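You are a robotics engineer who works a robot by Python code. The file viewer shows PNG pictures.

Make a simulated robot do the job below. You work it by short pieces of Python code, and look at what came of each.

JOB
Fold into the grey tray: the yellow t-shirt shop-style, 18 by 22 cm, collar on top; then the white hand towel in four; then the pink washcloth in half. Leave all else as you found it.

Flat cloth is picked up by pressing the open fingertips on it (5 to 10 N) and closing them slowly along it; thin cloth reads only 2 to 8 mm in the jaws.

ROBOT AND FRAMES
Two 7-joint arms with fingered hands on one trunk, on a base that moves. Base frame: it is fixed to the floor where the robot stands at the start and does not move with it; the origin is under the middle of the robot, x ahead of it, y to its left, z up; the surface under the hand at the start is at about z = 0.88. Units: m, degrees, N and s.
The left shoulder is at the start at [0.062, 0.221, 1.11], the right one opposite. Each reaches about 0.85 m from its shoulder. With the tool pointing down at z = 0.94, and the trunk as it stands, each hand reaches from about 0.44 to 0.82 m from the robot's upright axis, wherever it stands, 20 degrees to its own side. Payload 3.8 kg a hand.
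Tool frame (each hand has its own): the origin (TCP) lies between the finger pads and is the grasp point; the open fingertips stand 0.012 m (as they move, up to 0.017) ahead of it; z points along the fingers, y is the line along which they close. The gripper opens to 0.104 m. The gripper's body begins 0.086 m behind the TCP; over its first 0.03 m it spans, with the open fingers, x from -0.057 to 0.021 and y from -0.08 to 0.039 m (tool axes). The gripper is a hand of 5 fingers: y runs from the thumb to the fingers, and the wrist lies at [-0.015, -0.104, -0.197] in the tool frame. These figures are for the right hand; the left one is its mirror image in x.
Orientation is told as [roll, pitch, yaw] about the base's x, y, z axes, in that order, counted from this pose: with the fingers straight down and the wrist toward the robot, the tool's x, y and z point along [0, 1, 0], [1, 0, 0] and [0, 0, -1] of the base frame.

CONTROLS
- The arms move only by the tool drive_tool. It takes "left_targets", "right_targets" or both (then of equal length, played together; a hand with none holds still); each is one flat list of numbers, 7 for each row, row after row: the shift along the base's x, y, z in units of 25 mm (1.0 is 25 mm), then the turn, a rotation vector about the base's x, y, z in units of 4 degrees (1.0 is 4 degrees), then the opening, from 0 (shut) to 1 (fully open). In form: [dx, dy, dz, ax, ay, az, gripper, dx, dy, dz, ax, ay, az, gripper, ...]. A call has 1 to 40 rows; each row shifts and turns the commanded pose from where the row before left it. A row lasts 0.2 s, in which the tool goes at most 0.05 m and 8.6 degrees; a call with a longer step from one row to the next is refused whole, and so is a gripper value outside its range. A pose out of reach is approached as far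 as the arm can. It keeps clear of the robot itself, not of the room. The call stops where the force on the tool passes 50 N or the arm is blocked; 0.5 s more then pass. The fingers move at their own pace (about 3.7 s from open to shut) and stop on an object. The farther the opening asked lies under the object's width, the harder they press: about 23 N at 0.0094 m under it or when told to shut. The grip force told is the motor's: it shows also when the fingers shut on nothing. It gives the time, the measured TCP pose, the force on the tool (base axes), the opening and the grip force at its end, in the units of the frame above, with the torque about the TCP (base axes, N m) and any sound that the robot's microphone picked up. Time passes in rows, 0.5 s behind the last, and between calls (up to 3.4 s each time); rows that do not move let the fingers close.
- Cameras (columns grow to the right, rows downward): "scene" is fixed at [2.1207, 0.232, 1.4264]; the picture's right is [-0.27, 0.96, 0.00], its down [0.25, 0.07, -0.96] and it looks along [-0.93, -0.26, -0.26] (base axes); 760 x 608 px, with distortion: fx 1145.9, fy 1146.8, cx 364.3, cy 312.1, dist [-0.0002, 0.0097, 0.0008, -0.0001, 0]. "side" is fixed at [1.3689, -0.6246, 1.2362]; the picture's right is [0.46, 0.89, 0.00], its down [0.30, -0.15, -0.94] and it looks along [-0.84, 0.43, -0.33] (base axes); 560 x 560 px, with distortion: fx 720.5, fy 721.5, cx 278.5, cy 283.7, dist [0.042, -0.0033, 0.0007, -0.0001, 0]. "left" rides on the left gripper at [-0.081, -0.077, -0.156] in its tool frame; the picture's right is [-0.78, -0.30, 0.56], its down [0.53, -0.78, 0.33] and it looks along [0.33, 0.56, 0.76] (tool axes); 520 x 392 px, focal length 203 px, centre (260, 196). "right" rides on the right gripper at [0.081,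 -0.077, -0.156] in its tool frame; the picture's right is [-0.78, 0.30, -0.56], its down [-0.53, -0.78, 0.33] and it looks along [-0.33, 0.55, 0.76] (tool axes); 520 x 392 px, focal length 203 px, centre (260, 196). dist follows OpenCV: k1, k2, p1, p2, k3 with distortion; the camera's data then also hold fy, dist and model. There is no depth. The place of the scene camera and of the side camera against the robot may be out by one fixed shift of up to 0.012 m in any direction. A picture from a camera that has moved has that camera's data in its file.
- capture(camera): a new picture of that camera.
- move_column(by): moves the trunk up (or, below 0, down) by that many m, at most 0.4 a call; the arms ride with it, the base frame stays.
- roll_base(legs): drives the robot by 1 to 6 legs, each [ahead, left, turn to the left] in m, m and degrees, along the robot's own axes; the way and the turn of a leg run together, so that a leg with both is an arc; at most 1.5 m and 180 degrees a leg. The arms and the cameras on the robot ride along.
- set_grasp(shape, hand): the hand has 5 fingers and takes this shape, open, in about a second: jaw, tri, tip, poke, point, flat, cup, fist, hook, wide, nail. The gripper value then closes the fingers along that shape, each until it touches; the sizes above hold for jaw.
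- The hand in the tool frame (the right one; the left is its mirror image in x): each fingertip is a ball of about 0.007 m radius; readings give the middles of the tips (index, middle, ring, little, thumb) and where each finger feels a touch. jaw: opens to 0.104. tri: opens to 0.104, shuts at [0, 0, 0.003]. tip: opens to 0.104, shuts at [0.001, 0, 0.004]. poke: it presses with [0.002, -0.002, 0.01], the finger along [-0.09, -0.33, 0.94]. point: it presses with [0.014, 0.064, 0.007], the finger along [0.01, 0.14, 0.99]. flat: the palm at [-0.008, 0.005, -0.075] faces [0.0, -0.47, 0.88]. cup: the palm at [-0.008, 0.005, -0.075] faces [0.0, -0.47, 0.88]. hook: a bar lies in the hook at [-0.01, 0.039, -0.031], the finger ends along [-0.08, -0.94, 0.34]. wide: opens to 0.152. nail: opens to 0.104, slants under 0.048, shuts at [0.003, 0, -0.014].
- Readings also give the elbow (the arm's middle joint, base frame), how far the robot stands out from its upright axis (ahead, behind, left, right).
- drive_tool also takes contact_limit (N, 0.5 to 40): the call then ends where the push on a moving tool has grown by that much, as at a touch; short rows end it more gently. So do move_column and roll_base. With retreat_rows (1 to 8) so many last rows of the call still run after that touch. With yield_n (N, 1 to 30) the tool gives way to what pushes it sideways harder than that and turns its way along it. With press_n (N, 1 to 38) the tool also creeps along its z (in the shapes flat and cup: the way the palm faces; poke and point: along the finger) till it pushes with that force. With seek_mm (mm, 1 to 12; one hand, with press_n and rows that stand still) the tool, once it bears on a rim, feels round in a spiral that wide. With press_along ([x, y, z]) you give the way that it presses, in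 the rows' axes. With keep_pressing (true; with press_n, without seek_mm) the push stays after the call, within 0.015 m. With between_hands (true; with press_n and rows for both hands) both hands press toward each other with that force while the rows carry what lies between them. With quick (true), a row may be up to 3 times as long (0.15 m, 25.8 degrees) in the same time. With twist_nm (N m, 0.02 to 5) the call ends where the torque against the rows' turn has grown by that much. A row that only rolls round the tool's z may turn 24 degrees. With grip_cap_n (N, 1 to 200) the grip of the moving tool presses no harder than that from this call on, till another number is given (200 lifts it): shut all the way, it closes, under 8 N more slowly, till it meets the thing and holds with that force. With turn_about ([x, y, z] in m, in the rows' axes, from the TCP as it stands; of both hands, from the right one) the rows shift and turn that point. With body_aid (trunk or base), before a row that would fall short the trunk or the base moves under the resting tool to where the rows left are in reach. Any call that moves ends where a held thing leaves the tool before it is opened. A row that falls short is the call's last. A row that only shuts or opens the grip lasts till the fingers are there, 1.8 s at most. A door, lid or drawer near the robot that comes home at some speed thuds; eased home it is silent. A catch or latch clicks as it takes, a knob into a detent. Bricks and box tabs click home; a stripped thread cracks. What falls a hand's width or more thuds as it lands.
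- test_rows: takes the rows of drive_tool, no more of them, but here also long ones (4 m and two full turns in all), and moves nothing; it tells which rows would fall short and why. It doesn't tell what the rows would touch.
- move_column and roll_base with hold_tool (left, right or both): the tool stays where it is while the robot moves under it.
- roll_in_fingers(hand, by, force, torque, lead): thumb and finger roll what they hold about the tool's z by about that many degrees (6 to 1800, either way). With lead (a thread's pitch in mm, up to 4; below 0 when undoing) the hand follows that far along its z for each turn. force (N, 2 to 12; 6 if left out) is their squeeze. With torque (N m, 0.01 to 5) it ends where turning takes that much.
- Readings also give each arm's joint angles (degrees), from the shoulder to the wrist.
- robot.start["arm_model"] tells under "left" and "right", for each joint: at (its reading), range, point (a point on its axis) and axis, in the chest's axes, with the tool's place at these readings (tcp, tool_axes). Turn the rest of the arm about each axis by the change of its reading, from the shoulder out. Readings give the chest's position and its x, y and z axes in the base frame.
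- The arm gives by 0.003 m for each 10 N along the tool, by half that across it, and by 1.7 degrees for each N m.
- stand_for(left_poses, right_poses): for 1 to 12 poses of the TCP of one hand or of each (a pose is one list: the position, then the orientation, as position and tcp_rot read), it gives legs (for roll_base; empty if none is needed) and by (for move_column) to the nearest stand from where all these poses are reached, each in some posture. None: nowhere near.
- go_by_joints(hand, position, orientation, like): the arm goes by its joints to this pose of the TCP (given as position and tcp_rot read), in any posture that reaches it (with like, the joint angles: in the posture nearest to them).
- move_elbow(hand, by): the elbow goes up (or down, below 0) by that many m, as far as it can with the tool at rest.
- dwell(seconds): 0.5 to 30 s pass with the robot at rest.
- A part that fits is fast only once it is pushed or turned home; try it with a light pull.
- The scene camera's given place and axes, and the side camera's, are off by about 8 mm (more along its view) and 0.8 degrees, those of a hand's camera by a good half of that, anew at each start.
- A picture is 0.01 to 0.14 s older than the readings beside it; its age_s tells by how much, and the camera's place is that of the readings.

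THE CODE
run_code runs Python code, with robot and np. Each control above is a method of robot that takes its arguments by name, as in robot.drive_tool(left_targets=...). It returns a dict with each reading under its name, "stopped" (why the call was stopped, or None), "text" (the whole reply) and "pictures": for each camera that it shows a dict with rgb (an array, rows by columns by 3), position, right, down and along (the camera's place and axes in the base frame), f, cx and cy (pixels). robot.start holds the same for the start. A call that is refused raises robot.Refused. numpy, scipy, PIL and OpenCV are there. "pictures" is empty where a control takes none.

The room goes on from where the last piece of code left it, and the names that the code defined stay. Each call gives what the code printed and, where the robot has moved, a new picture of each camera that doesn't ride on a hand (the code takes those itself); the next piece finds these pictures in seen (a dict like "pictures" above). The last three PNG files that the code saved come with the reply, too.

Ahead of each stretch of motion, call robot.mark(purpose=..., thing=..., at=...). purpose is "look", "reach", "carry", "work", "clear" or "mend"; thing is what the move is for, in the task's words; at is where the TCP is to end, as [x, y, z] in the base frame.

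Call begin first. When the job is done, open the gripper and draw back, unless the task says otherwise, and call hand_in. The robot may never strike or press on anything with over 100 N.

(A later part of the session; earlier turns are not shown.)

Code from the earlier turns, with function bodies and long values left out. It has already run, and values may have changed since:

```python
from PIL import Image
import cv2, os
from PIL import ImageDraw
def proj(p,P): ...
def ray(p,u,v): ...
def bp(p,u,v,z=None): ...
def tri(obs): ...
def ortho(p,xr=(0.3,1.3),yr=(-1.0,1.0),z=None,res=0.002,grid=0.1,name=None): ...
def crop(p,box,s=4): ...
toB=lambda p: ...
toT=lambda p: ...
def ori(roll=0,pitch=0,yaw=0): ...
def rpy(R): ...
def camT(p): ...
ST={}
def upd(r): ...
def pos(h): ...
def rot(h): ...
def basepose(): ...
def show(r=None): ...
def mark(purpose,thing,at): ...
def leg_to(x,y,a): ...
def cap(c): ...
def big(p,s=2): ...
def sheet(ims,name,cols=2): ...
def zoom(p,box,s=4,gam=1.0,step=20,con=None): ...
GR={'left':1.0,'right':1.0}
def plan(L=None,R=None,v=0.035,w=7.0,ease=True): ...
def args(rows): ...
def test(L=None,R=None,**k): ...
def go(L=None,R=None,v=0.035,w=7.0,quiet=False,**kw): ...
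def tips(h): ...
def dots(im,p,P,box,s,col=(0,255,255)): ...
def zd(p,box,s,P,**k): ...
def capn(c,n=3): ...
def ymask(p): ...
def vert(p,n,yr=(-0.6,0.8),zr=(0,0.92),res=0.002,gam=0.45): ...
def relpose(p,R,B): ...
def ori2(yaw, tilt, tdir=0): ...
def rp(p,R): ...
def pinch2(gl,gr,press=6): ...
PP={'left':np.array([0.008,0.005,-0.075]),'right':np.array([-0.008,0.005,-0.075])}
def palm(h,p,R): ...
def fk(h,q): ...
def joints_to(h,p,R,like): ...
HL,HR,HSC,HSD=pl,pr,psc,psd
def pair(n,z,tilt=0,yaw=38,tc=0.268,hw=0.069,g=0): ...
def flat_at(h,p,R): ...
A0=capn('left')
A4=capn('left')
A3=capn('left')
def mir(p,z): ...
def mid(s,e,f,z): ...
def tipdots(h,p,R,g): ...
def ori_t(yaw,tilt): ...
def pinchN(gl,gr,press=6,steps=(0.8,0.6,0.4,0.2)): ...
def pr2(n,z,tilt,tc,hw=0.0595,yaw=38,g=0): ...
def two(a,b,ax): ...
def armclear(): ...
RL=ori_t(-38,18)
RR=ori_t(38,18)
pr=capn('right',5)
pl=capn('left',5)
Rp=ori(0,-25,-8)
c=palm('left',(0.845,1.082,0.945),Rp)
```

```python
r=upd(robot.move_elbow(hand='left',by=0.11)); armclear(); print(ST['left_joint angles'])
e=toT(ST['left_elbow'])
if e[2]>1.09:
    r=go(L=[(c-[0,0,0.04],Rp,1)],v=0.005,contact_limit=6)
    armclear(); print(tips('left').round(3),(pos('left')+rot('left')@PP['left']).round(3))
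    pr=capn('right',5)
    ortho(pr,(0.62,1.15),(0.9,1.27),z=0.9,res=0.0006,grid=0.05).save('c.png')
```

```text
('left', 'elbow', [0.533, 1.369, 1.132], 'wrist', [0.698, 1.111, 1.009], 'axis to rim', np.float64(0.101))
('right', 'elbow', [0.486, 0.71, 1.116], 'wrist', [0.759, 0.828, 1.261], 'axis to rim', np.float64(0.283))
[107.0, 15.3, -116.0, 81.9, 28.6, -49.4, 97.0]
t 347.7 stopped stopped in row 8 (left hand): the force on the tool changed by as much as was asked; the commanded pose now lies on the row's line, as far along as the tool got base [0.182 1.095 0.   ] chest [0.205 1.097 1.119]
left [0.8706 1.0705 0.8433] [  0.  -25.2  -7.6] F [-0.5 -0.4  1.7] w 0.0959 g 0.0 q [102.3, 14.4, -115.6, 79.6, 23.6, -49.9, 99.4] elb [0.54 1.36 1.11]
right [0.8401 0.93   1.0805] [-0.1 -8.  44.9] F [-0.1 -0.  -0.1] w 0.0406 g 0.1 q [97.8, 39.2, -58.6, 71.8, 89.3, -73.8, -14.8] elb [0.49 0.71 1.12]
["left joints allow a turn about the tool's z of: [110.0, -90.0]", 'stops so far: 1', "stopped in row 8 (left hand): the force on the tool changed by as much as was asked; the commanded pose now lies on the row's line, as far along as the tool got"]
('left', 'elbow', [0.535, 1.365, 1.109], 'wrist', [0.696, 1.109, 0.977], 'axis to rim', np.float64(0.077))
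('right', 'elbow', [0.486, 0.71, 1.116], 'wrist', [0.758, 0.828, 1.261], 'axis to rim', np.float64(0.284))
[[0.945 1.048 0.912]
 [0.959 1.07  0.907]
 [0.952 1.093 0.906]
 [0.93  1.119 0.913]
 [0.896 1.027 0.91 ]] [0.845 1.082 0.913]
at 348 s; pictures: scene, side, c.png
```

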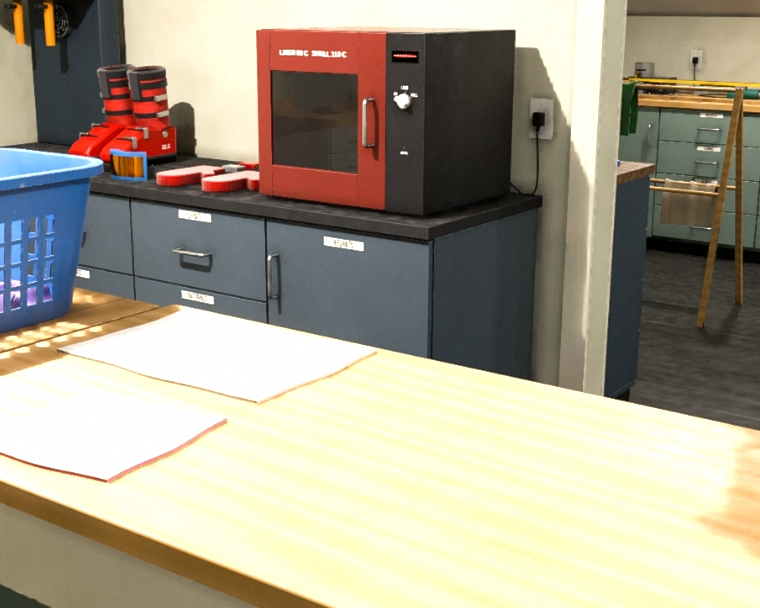

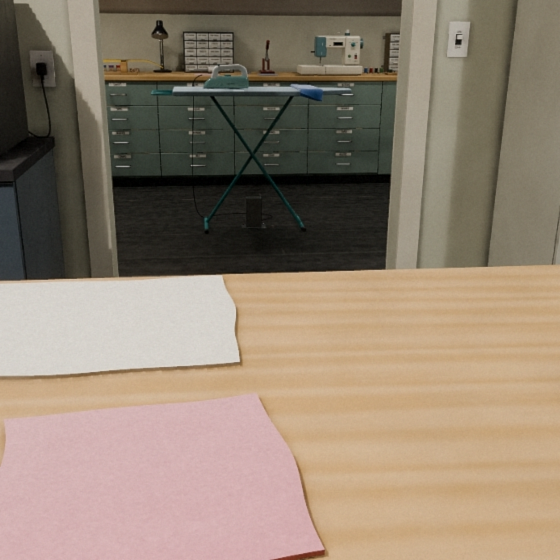

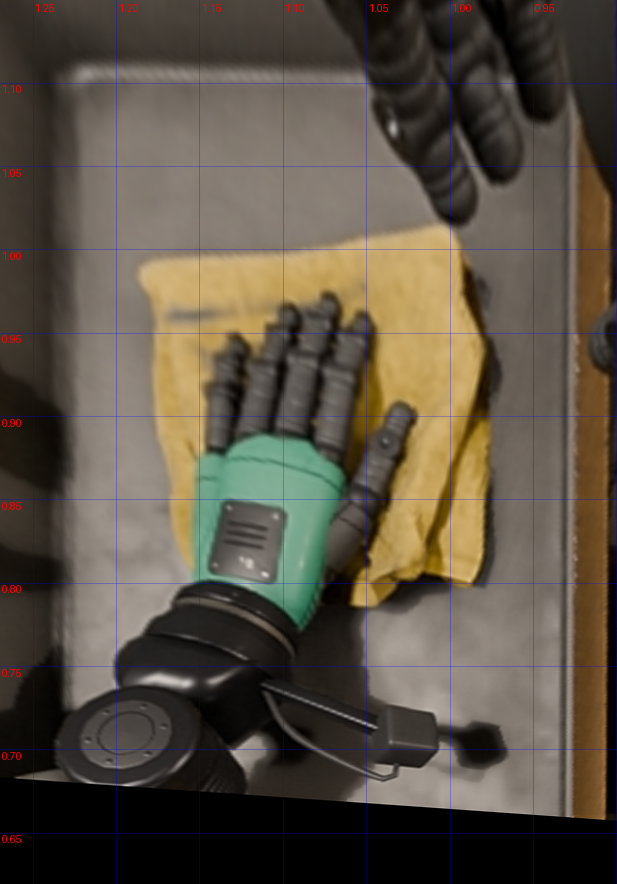

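```python
p=pos('left')
mark('work','yellow t-shirt',p+[0.072,0.008,0])
r=go(L=[(p+[0.072,0.008,-0.001],None,1,9)],press_n=3.5)
armclear()
pr=capn('right',5); i1=ortho(pr,(0.62,1.15),(0.9,1.27),z=0.9,res=0.0006,grid=0.05)
i1.save('c.png')
```

```text
t 350.6 stopped None base [0.182 1.096 0.   ] chest [0.205 1.097 1.119]
left [0.9419 1.0778 0.842 ] [  0.1 -25.3  -7.7] F [-1.2 -1.2  3.8] w 0.0 g 0.1 q [98.0, 6.6, -113.7, 55.7, 30.6, -36.8, 88.4] elb [0.54 1.32 1.09]
right [0.8397 0.9301 1.0812] [-0.2 -8.1 44.9] F [-0.2 -0.2 -0.3] w 0.0406 g 0.0 q [97.8, 39.2, -58.6, 71.8, 89.3, -73.8, -14.8] elb [0.49 0.71 1.12]
["left joints allow a turn about the tool's z of: [30.0, -50.0]", 'stops so far: 1']
('left', 'elbow', [0.538, 1.324, 1.088], 'wrist', [0.767, 1.116, 0.976], 'axis to rim', np.float64(0.089))
('right', 'elbow', [0.486, 0.711, 1.117], 'wrist', [0.757, 0.828, 1.262], 'axis to rim', np.float64(0.284))
at 351 s; pictures: scene, side, c.png
```

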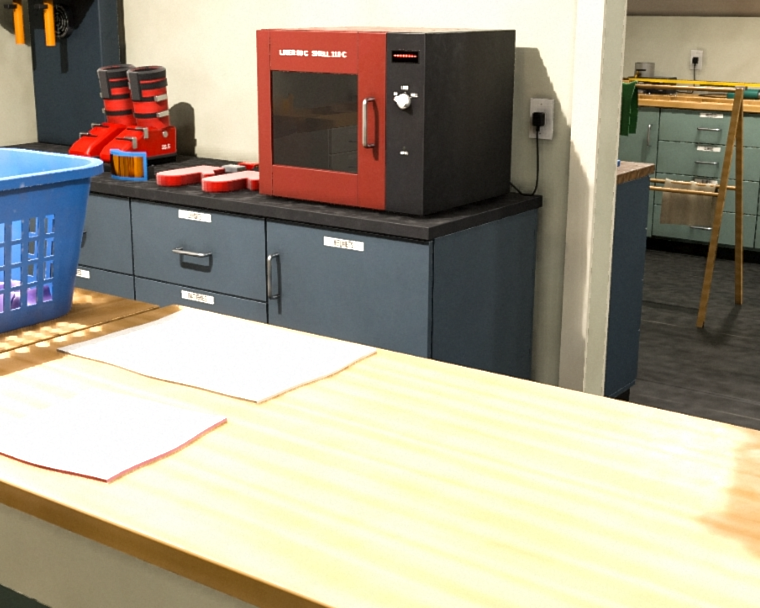

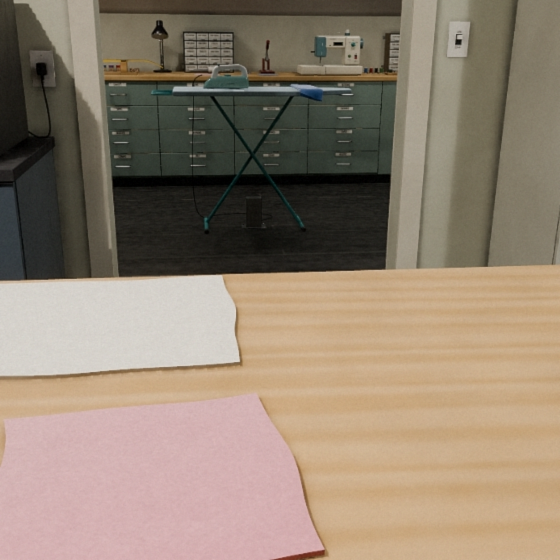

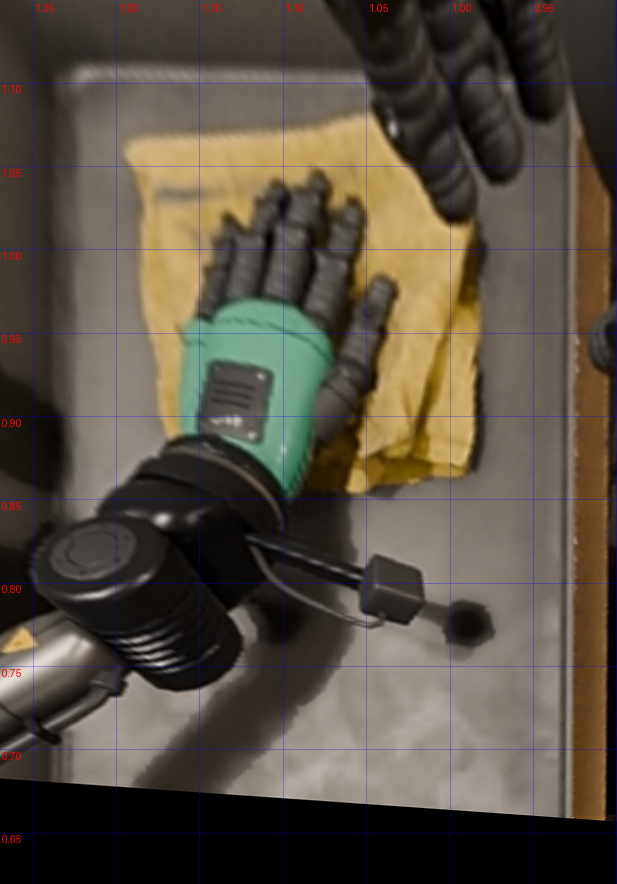

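```python
p=pos('left')
mark('clear','yellow t-shirt',(0.86,1.23,1.08))
r=go(L=[(p+[0,0,0.06],None,1),((0.86,1.22,1.06),ori_t(-35,12),1)],v=0.04,quiet=True)
upd(robot.set_grasp(shape='jaw',hand='left')); GR['left']=1.0; show()
pl=capn('left',5); pr=capn('right',5); V2=(pl,pr)
sheet([ortho(pl,(0.8,1.15),(0.92,1.25),z=0.905,res=0.0005,grid=0.05),ortho(pr,(0.8,1.15),(0.92,1.25),z=0.905,res=0.0005,grid=0.05),zoom(pl,(230,110,410,260),4.5,gam=0.8),zoom(pr,(110,110,290,260),4.5,gam=0.8)],'c.png')
```

```text
["left joints allow a turn about the tool's z of: [60.0, -130.0]", 'stops so far: 1']
t 354.8 stopped None base [0.182 1.096 0.   ] chest [0.206 1.097 1.119]
left [0.8601 1.2215 1.0567] [ -0.4 -11.5 -35.1] F [-0.1 -0.5  0.2] w 0.0969 g 0.0 q [121.7, 40.5, -102.5, 77.5, 104.7, -46.4, 1.3] elb [0.47 1.49 1.19]
right [0.8406 0.9303 1.0808] [-0.1 -8.  44.9] F [-0.1 -0.3 -0.1] w 0.0406 g 0.0 q [97.9, 39.2, -58.6, 71.8, 89.4, -73.8, -14.7] elb [0.49 0.71 1.12]
at 355 s; pictures: scene, side, c.png
```

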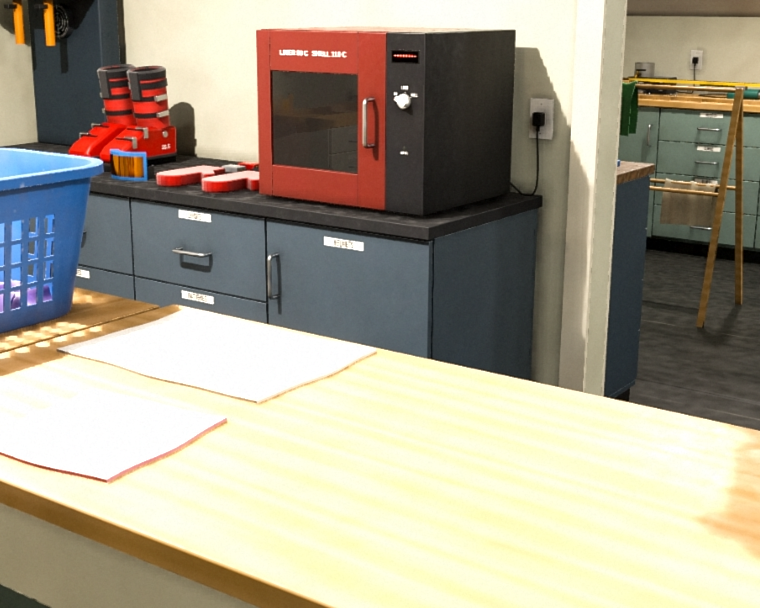

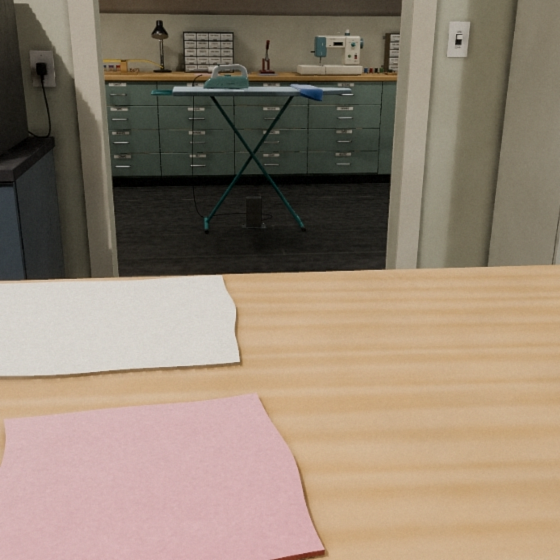

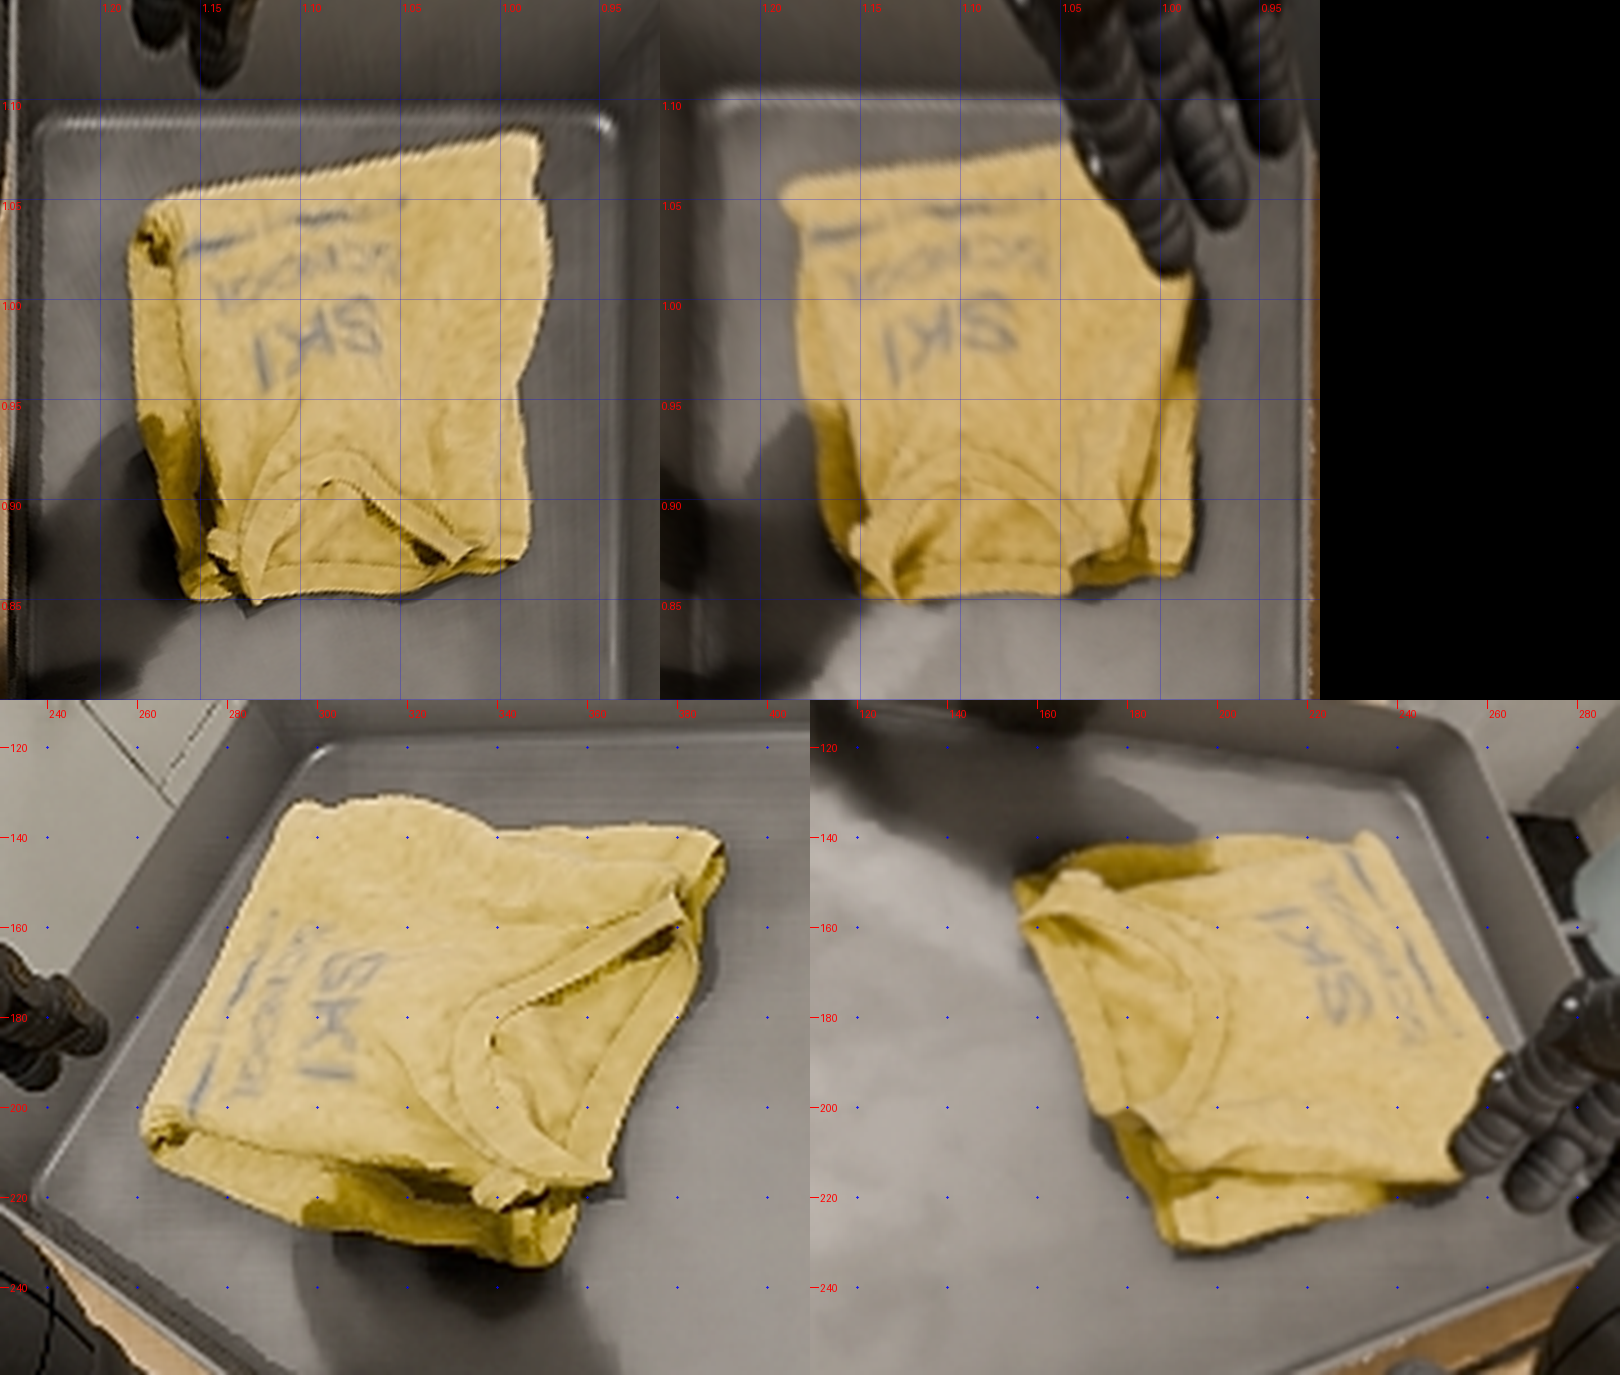

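```python
def ymask(p):
    hsv=cv2.cvtColor(p['rgb'],cv2.COLOR_RGB2HSV).astype(int)
    return (hsv[...,0]>=17)&(hsv[...,0]<=32)&(hsv[...,1]>85)&(hsv[...,2]>45)
for nm,a,b in [('foldL',(262,203),(232,140)),('neckL',(365,215),(156,159)),('neckR',(381,156),(180,200)),('I',(308,193),(210,157)),('hemR',(390,142),(190,231)),('hemL',(354,234),(155,150)),('line',(272,201),(230,144))]:
    X,e=tri([(pl,)+a,(pr,)+b]); print(nm,X.round(3),round(e[0],4))
for z in(0.90,0.91,0.92):
    print(z,'foldR',bp(pl,293,134,z).round(3),'bulgeR',bp(pl,318,131,z).round(3),bp(pr,252,216,z).round(3),'lowR',bp(pr,235,221,z).round(3),'left edge',bp(pl,296,226,z).round(3),bp(pl,264,212,z).round(3),'far mid',bp(pl,278,170,z).round(3),bp(pr,249,170,z).round(3))
```

```text
foldL [1.03  1.173 0.92 ] 0.0001
neckL [0.845 1.124 0.913] 0.0001
neckR [0.857 1.037 0.929] 0.002
I [0.945 1.122 0.922] 0.0023
hemR [0.869 0.99  0.9  ] 0.0021
hemL [0.853 1.152 0.9  ] 0.0015
line [1.015 1.16  0.919] 0.0033
0.9 foldR [1.092 0.983 0.9  ] bulgeR [1.024 0.971 0.9  ] [1.011 0.986 0.9  ] lowR [0.963 0.986 0.9  ] left edge [0.944 1.18  0.9  ] [1.032 1.185 0.9  ] far mid [1.067 1.085 0.9  ] [1.063 1.1   0.9  ]
0.91 foldR [1.079 0.99  0.91 ] bulgeR [1.014 0.98  0.91 ] [1.002 0.984 0.91 ] lowR [0.955 0.984 0.91 ] left edge [0.937 1.181 0.91 ] [1.022 1.186 0.91 ] far mid [1.055 1.089 0.91 ] [1.052 1.095 0.91 ]
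0.92 foldR [1.067 0.998 0.92 ] bulgeR [1.004 0.988 0.92 ] [0.992 0.982 0.92 ] lowR [0.947 0.982 0.92 ] left edge [0.93  1.183 0.92 ] [1.011 1.187 0.92 ] far mid [1.043 1.094 0.92 ] [1.041 1.089 0.92 ]
at 355 s; pictures: none, as the robot has not moved
```

```python
psc=capn('scene'); psd=capn('side')
sheet([ortho(psc,(0.35,1.2),(-0.85,0.1),z=0.882,res=0.0012,grid=0.1),ortho(psd,(0.35,1.2),(-0.85,0.1),z=0.882,res=0.0012,grid=0.1),ortho(HL,(0.35,1.2),(-0.85,0.1),z=0.882,res=0.0012,grid=0.1),zoom(psc,(0,130,260,400),2.6)],'c.png')
for nm,u,v in [('near-left',377,351),('far-left',258,402),('far-right',58,349),('near-right',183,306),('basket bottom',73,312)]: print(nm,bp(psc,u,v,0.882).round(3))
for z in(1.08,1.1,1.12,1.15): print(z,bp(psc,103,162,z).round(3))
```

```text
near-left [ 0.443 -0.071  0.882]
far-left [ 0.746 -0.063  0.882]
far-right [ 0.744 -0.5    0.882]
near-right [ 0.422 -0.532  0.882]
basket bottom [ 0.573 -0.664  0.882]
1.08 [ 0.135 -1.06   1.08 ]
1.1 [ 0.237 -0.943  1.1  ]
1.12 [ 0.339 -0.826  1.12 ]
1.15 [ 0.492 -0.651  1.15 ]
at 355 s; pictures: c.png
```

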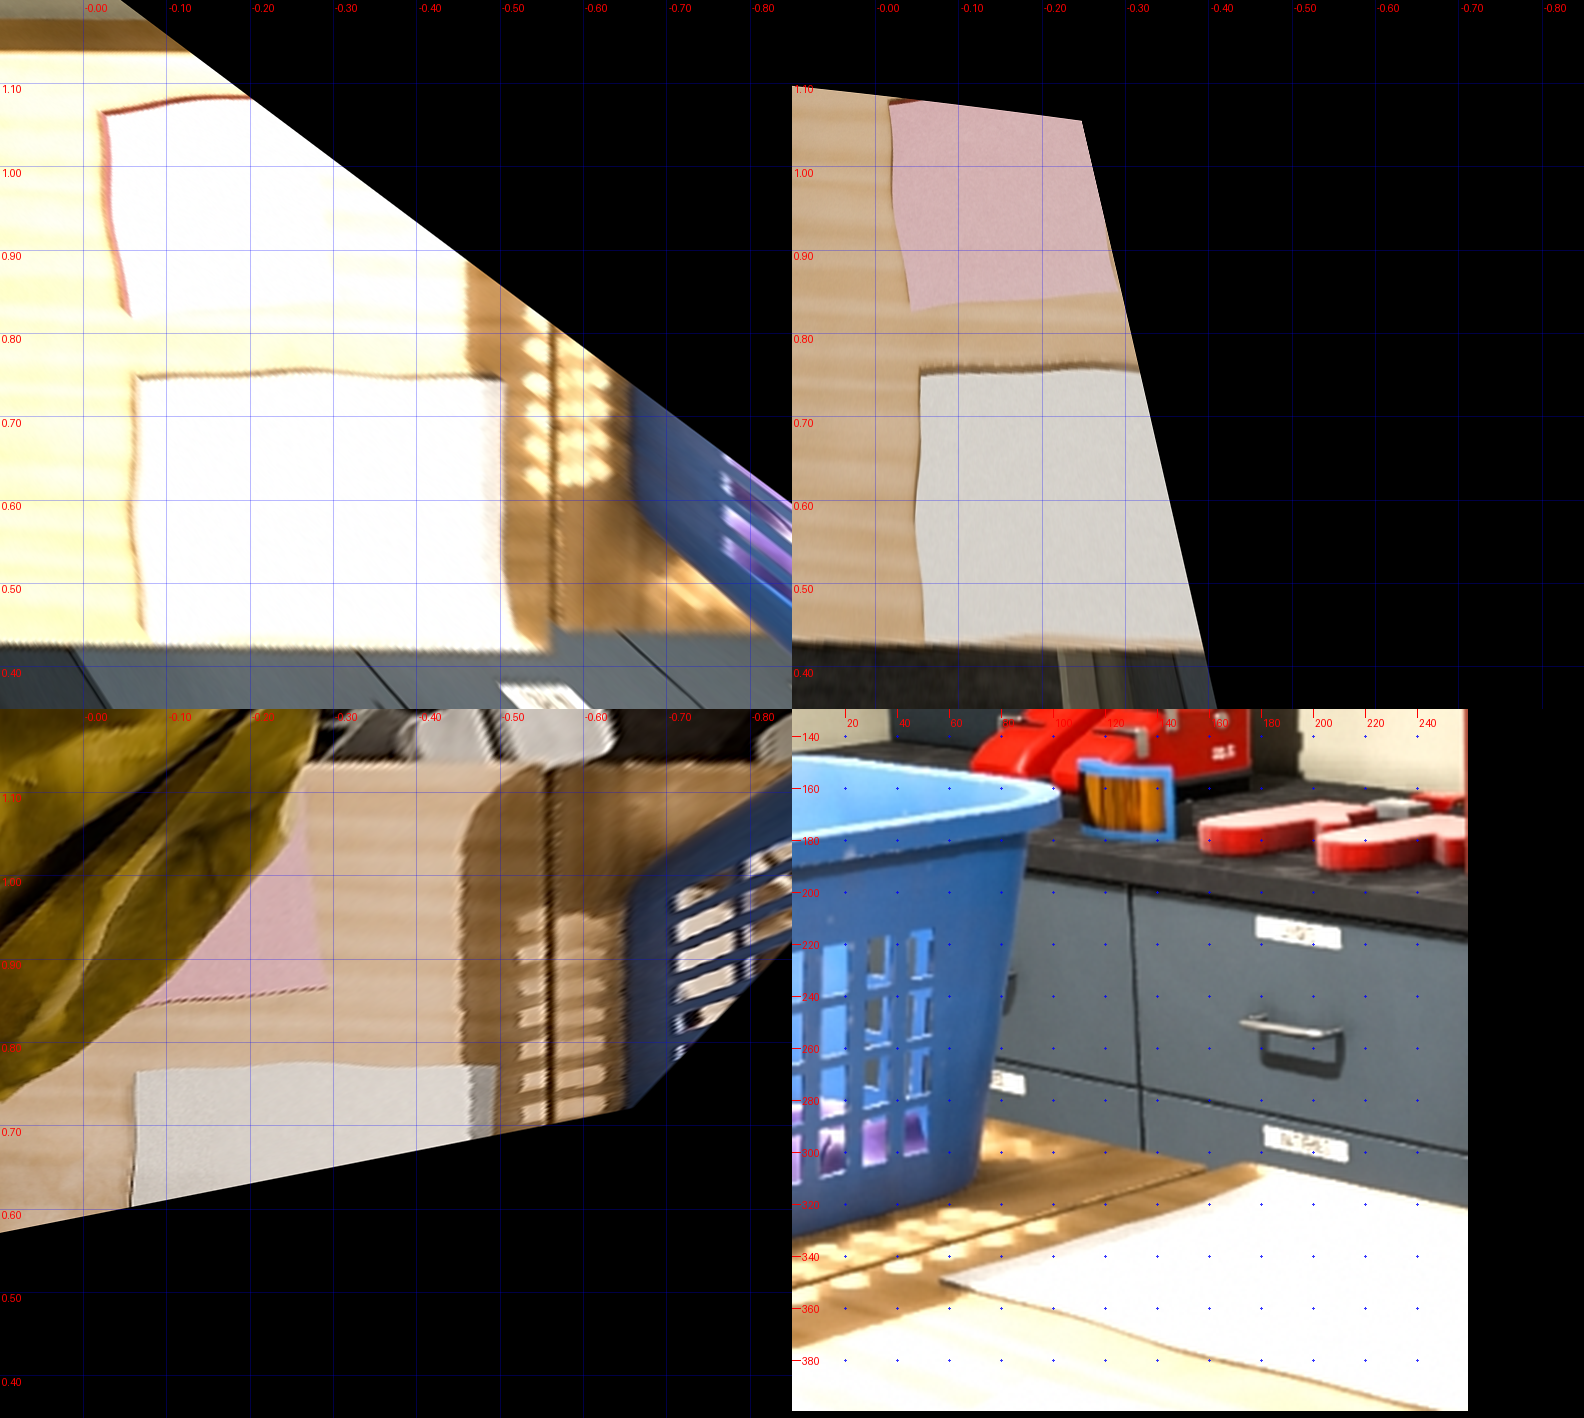

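```python
B=(0.095,-0.37,0.0)
RL=ori(0,0,-78); RR=ori(0,0,65)
Lw=[((0.735,-0.41,1.02),RL),((0.752,-0.483,0.90),RL),((0.752,-0.46,0.97),RL),((0.752,-0.39,1.035),RL)]
Rw=[((0.495,-0.43,1.02),RR),((0.475,-0.495,0.90),RR),((0.475,-0.47,0.97),RR),((0.475,-0.40,1.035),RR)]
test(L=[relpose(*w,B)+(0.3,) for w in Lw],R=[relpose(*w,B)+(0.3,) for w in Rw])
```

```text
20 rows: left hand would fall short: row 14 (row 14: the arm is stretched; short by 0.019 m and 0.0 degrees; another posture of the arm reaches the last pose; with body_aid the robot looks for a place from which the rows are in reach)
left fingertips at the last pose, as now bent (base frame): [[1.149, 0.653, 1.033], [1.166, 0.649, 1.031], [1.183, 0.646, 1.036], [1.199, 0.647, 1.055], [1.168, 0.766, 1.032]]
right fingertips at the last pose, as now bent (base frame): [[0.916, 0.824, 1.031], [0.927, 0.811, 1.031], [0.94, 0.8, 1.035], [0.952, 0.79, 1.047], [0.88, 0.78, 1.031]]
at 355 s; pictures: scene, side
```

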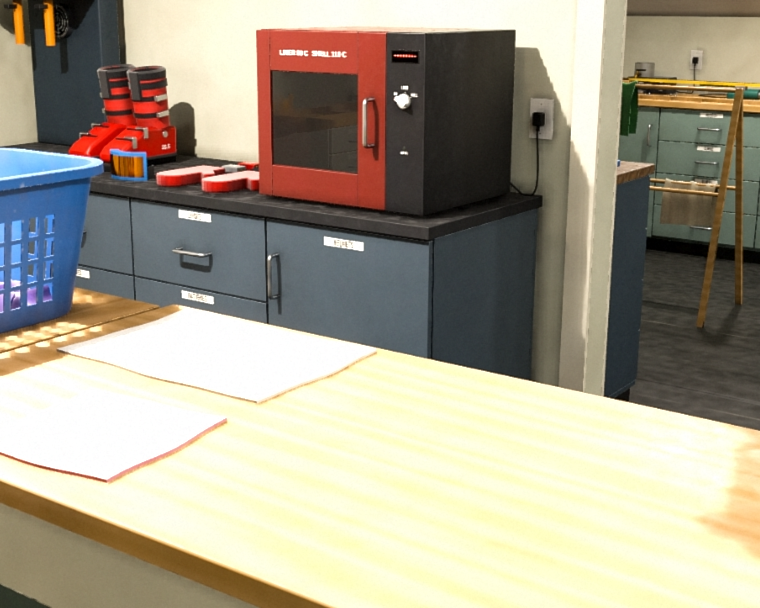

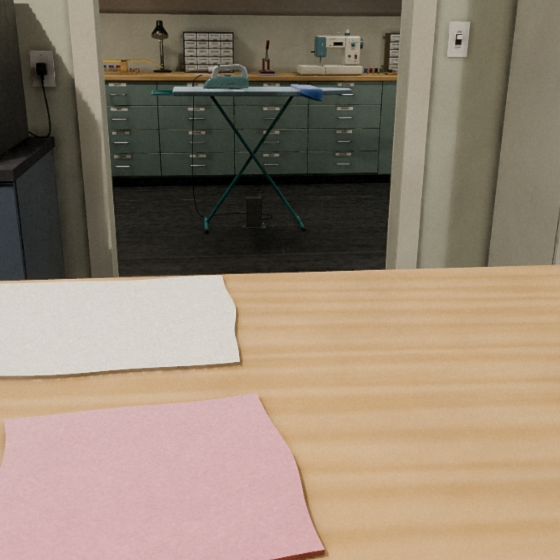

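```python
B=(0.10,-0.42,0.0)
RL=ori(0,0,-70); RR=ori(0,0,62)
Lw=[((0.735,-0.44,1.02),RL),((0.752,-0.483,0.90),RL),((0.752,-0.46,0.97),RL),((0.752,-0.39,1.035),RL),((0.752,-0.30,1.035),RL)]
Rw=[((0.495,-0.45,1.02),RR),((0.475,-0.495,0.90),RR),((0.475,-0.47,0.97),RR),((0.475,-0.40,1.035),RR),((0.475,-0.30,1.035),RR)]
test(L=[relpose(*w,B)+(0.3,) for w in Lw],R=[relpose(*w,B)+(0.3,) for w in Rw])
```

```text
22 rows: every row is in reach
left fingertips at the last pose, as now bent (base frame): [[1.202, 0.785, 1.033], [1.219, 0.783, 1.031], [1.236, 0.782, 1.036], [1.252, 0.785, 1.055], [1.205, 0.9, 1.032]]
right fingertips at the last pose, as now bent (base frame): [[0.966, 0.965, 1.03], [0.976, 0.952, 1.03], [0.988, 0.94, 1.034], [1.0, 0.93, 1.046], [0.928, 0.924, 1.031]]
at 355 s; pictures: scene, side
```

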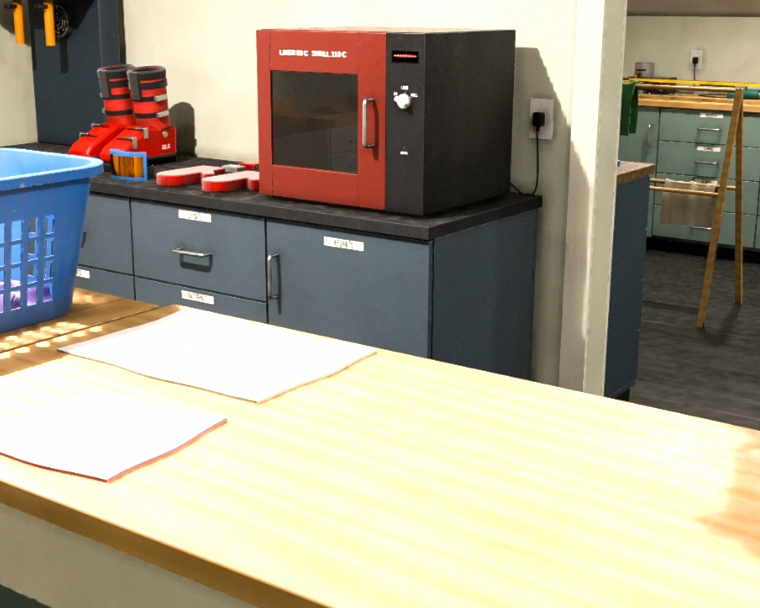

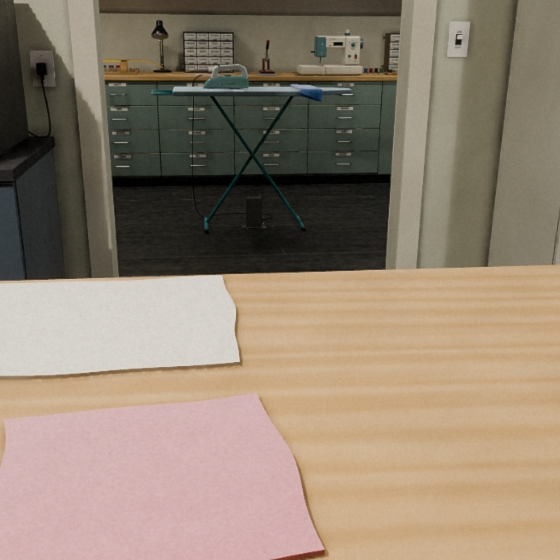

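```python
def orthoT(p,t,nr=(0.3,1.2),zr=(0.8,1.3),res=0.0015):
    ns=np.arange(nr[1],nr[0],-res); zs=np.arange(zr[1],zr[0],-res); Z,N=np.meshgrid(zs,ns,indexing='ij')
    uv=proj(p,np.stack([N,np.full_like(N,t),Z],-1)).astype(np.float32)
    im=Image.fromarray(cv2.remap(p['rgb'],uv[...,0],uv[...,1],cv2.INTER_CUBIC)); d=ImageDraw.Draw(im,'RGBA')
    for n in np.arange(np.ceil(nr[0]*10)/10,nr[1],0.1): c=(nr[1]-n)/res; d.line([(c,0),(c,im.height)],fill=(255,0,0,90)); d.text((c+2,2),'%.1f'%n,fill=(255,0,0,255))
    for z in np.arange(np.ceil(zr[0]*10)/10,zr[1],0.1): r_=(zr[1]-z)/res; d.line([(0,r_),(im.width,r_)],fill=(255,0,0,90)); d.text((2,r_),'%.1f'%z,fill=(255,0,0,255))
    return im
print(A0['position'],A4['position'])
sheet([orthoT(A0,-0.66),orthoT(A4,-0.66),orthoT(A3,-0.66)],'c.png',cols=3)
```

```text
[0.5613 0.558  0.9377] [0.45   0.5366 0.9265]
at 355 s; pictures: c.png
```

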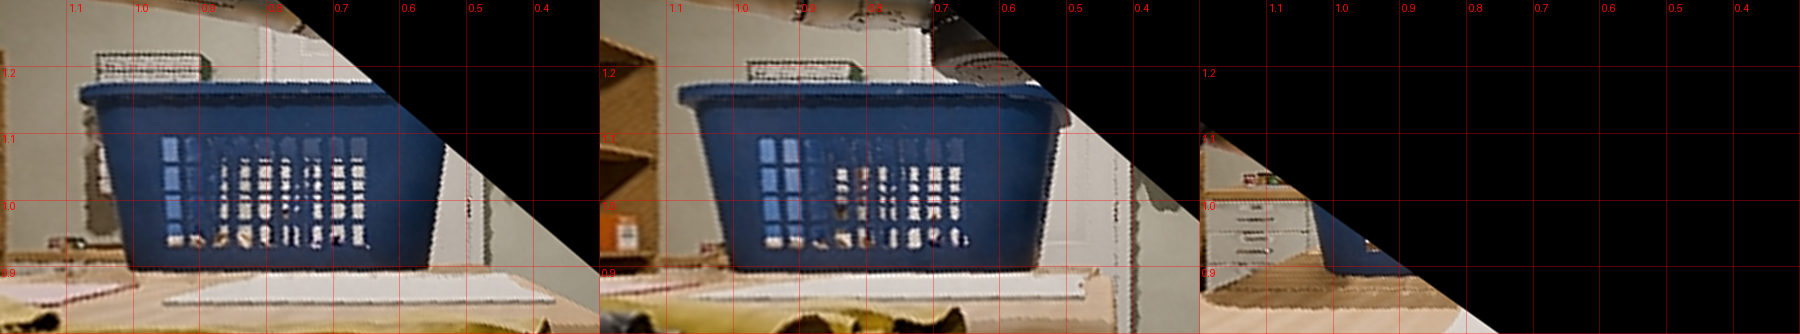

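```python
B=(0.09,-0.34,-14.0)
RL=ori(0,0,-75); RR=ori(0,0,55)
Lw=[((0.74,-0.44,1.0),RL),((0.752,-0.483,0.90),RL),((0.752,-0.46,0.97),RL),((0.752,-0.39,1.035),RL),((0.752,-0.25,1.045),RL)]
Rw=[((0.48,-0.45,1.0),RR),((0.475,-0.495,0.90),RR),((0.475,-0.47,0.97),RR),((0.475,-0.40,1.035),RR),((0.475,-0.26,1.045),RR)]
t_=test(L=[relpose(*w,B)+(0.3,) for w in Lw],R=[relpose(*w,B)+(0.3,) for w in Rw])
```

```text
24 rows: every row is in reach
left fingertips at the last pose, as now bent (base frame): [[1.226, 0.915, 1.043], [1.243, 0.917, 1.041], [1.26, 0.918, 1.046], [1.276, 0.924, 1.065], [1.211, 1.029, 1.042]]
right fingertips at the last pose, as now bent (base frame): [[0.961, 1.022, 1.041], [0.973, 1.01, 1.041], [0.987, 0.999, 1.045], [0.999, 0.991, 1.057], [0.928, 0.976, 1.042]]
at 355 s; pictures: scene, side
```

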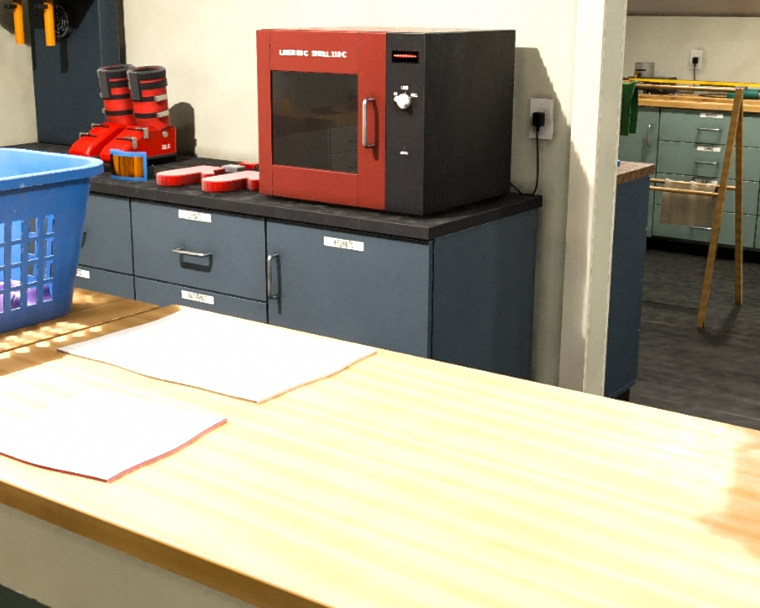

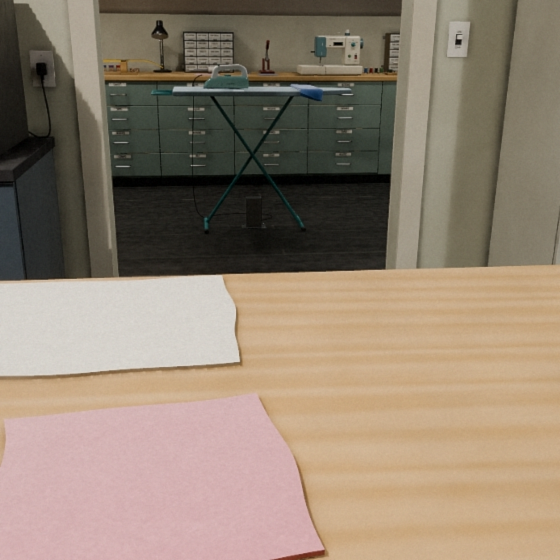

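```python
mark('reach','white hand towel',(0.752,-0.483,0.90))
a=relpose((0.74,-0.43,1.02),RL,B); b=relpose((0.48,-0.44,1.02),RR,B)
r=go(L=[a+(0.3,)],R=[b+(0.3,)],v=0.045,quiet=True)
def legs_via(P):
    cur=basepose().copy(); out=[]
    for (x,y,a_) in P:
        th=np.radians(a_-cur[2]); c_,s_=np.cos(np.radians(cur[2])),np.sin(np.radians(cur[2]))
        d=np.array([[c_,s_],[-s_,c_]])@(np.array([x,y])-cur[:2])
        if abs(th)>1e-4:
            V=np.array([[np.sin(th),-(1-np.cos(th))],[1-np.cos(th),np.sin(th)]])/th; d=np.linalg.solve(V,d)
        out.append([float(d[0]),float(d[1]),float(np.degrees(th))]); cur=np.array([x,y,a_])
    return out
r=upd(robot.roll_base(legs=legs_via([(0.09,0.0,0.0),(0.09,-0.34,-14.0)]))); show()
pl=capn('left',5); pr=capn('right',5)
sheet([ortho(pl,(0.4,1.12),(-0.62,0.05),z=0.883,res=0.0008,grid=0.05),ortho(pr,(0.4,1.12),(-0.62,0.05),z=0.883,res=0.0008,grid=0.05),Image.fromarray(pl['rgb']),Image.fromarray(pr['rgb'])],'c.png')
```

```text
["left joints allow a turn about the tool's z of: [30.0, -140.0]", "right joints allow a turn about the tool's z of: [190.0, -170.0]", 'stops so far: 1']
t 365.4 stopped None base [  0.085  -0.328 -14.5  ] chest [ 0.108 -0.335  1.119]
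left [ 0.7344 -0.4262  1.0201] [  0.2  -0.1 -75.4] F [ 0.1 -0.4  0.2] w 0.0297 g 0.1 q [113.7, 27.2, -94.4, 61.6, 116.7, -63.9, -29.3] elb [ 0.49 -0.09  1.17]
right [ 0.4735 -0.4341  1.0199] [-0.  -0.1 54.6] F [ 0.1 -0.3  0.1] w 0.0329 g 0.1 q [91.9, 42.5, -62.0, 122.3, 90.3, -75.6, 9.9] elb [ 0.27 -0.79  1.09]
at 365 s; pictures: scene, side, c.png
```

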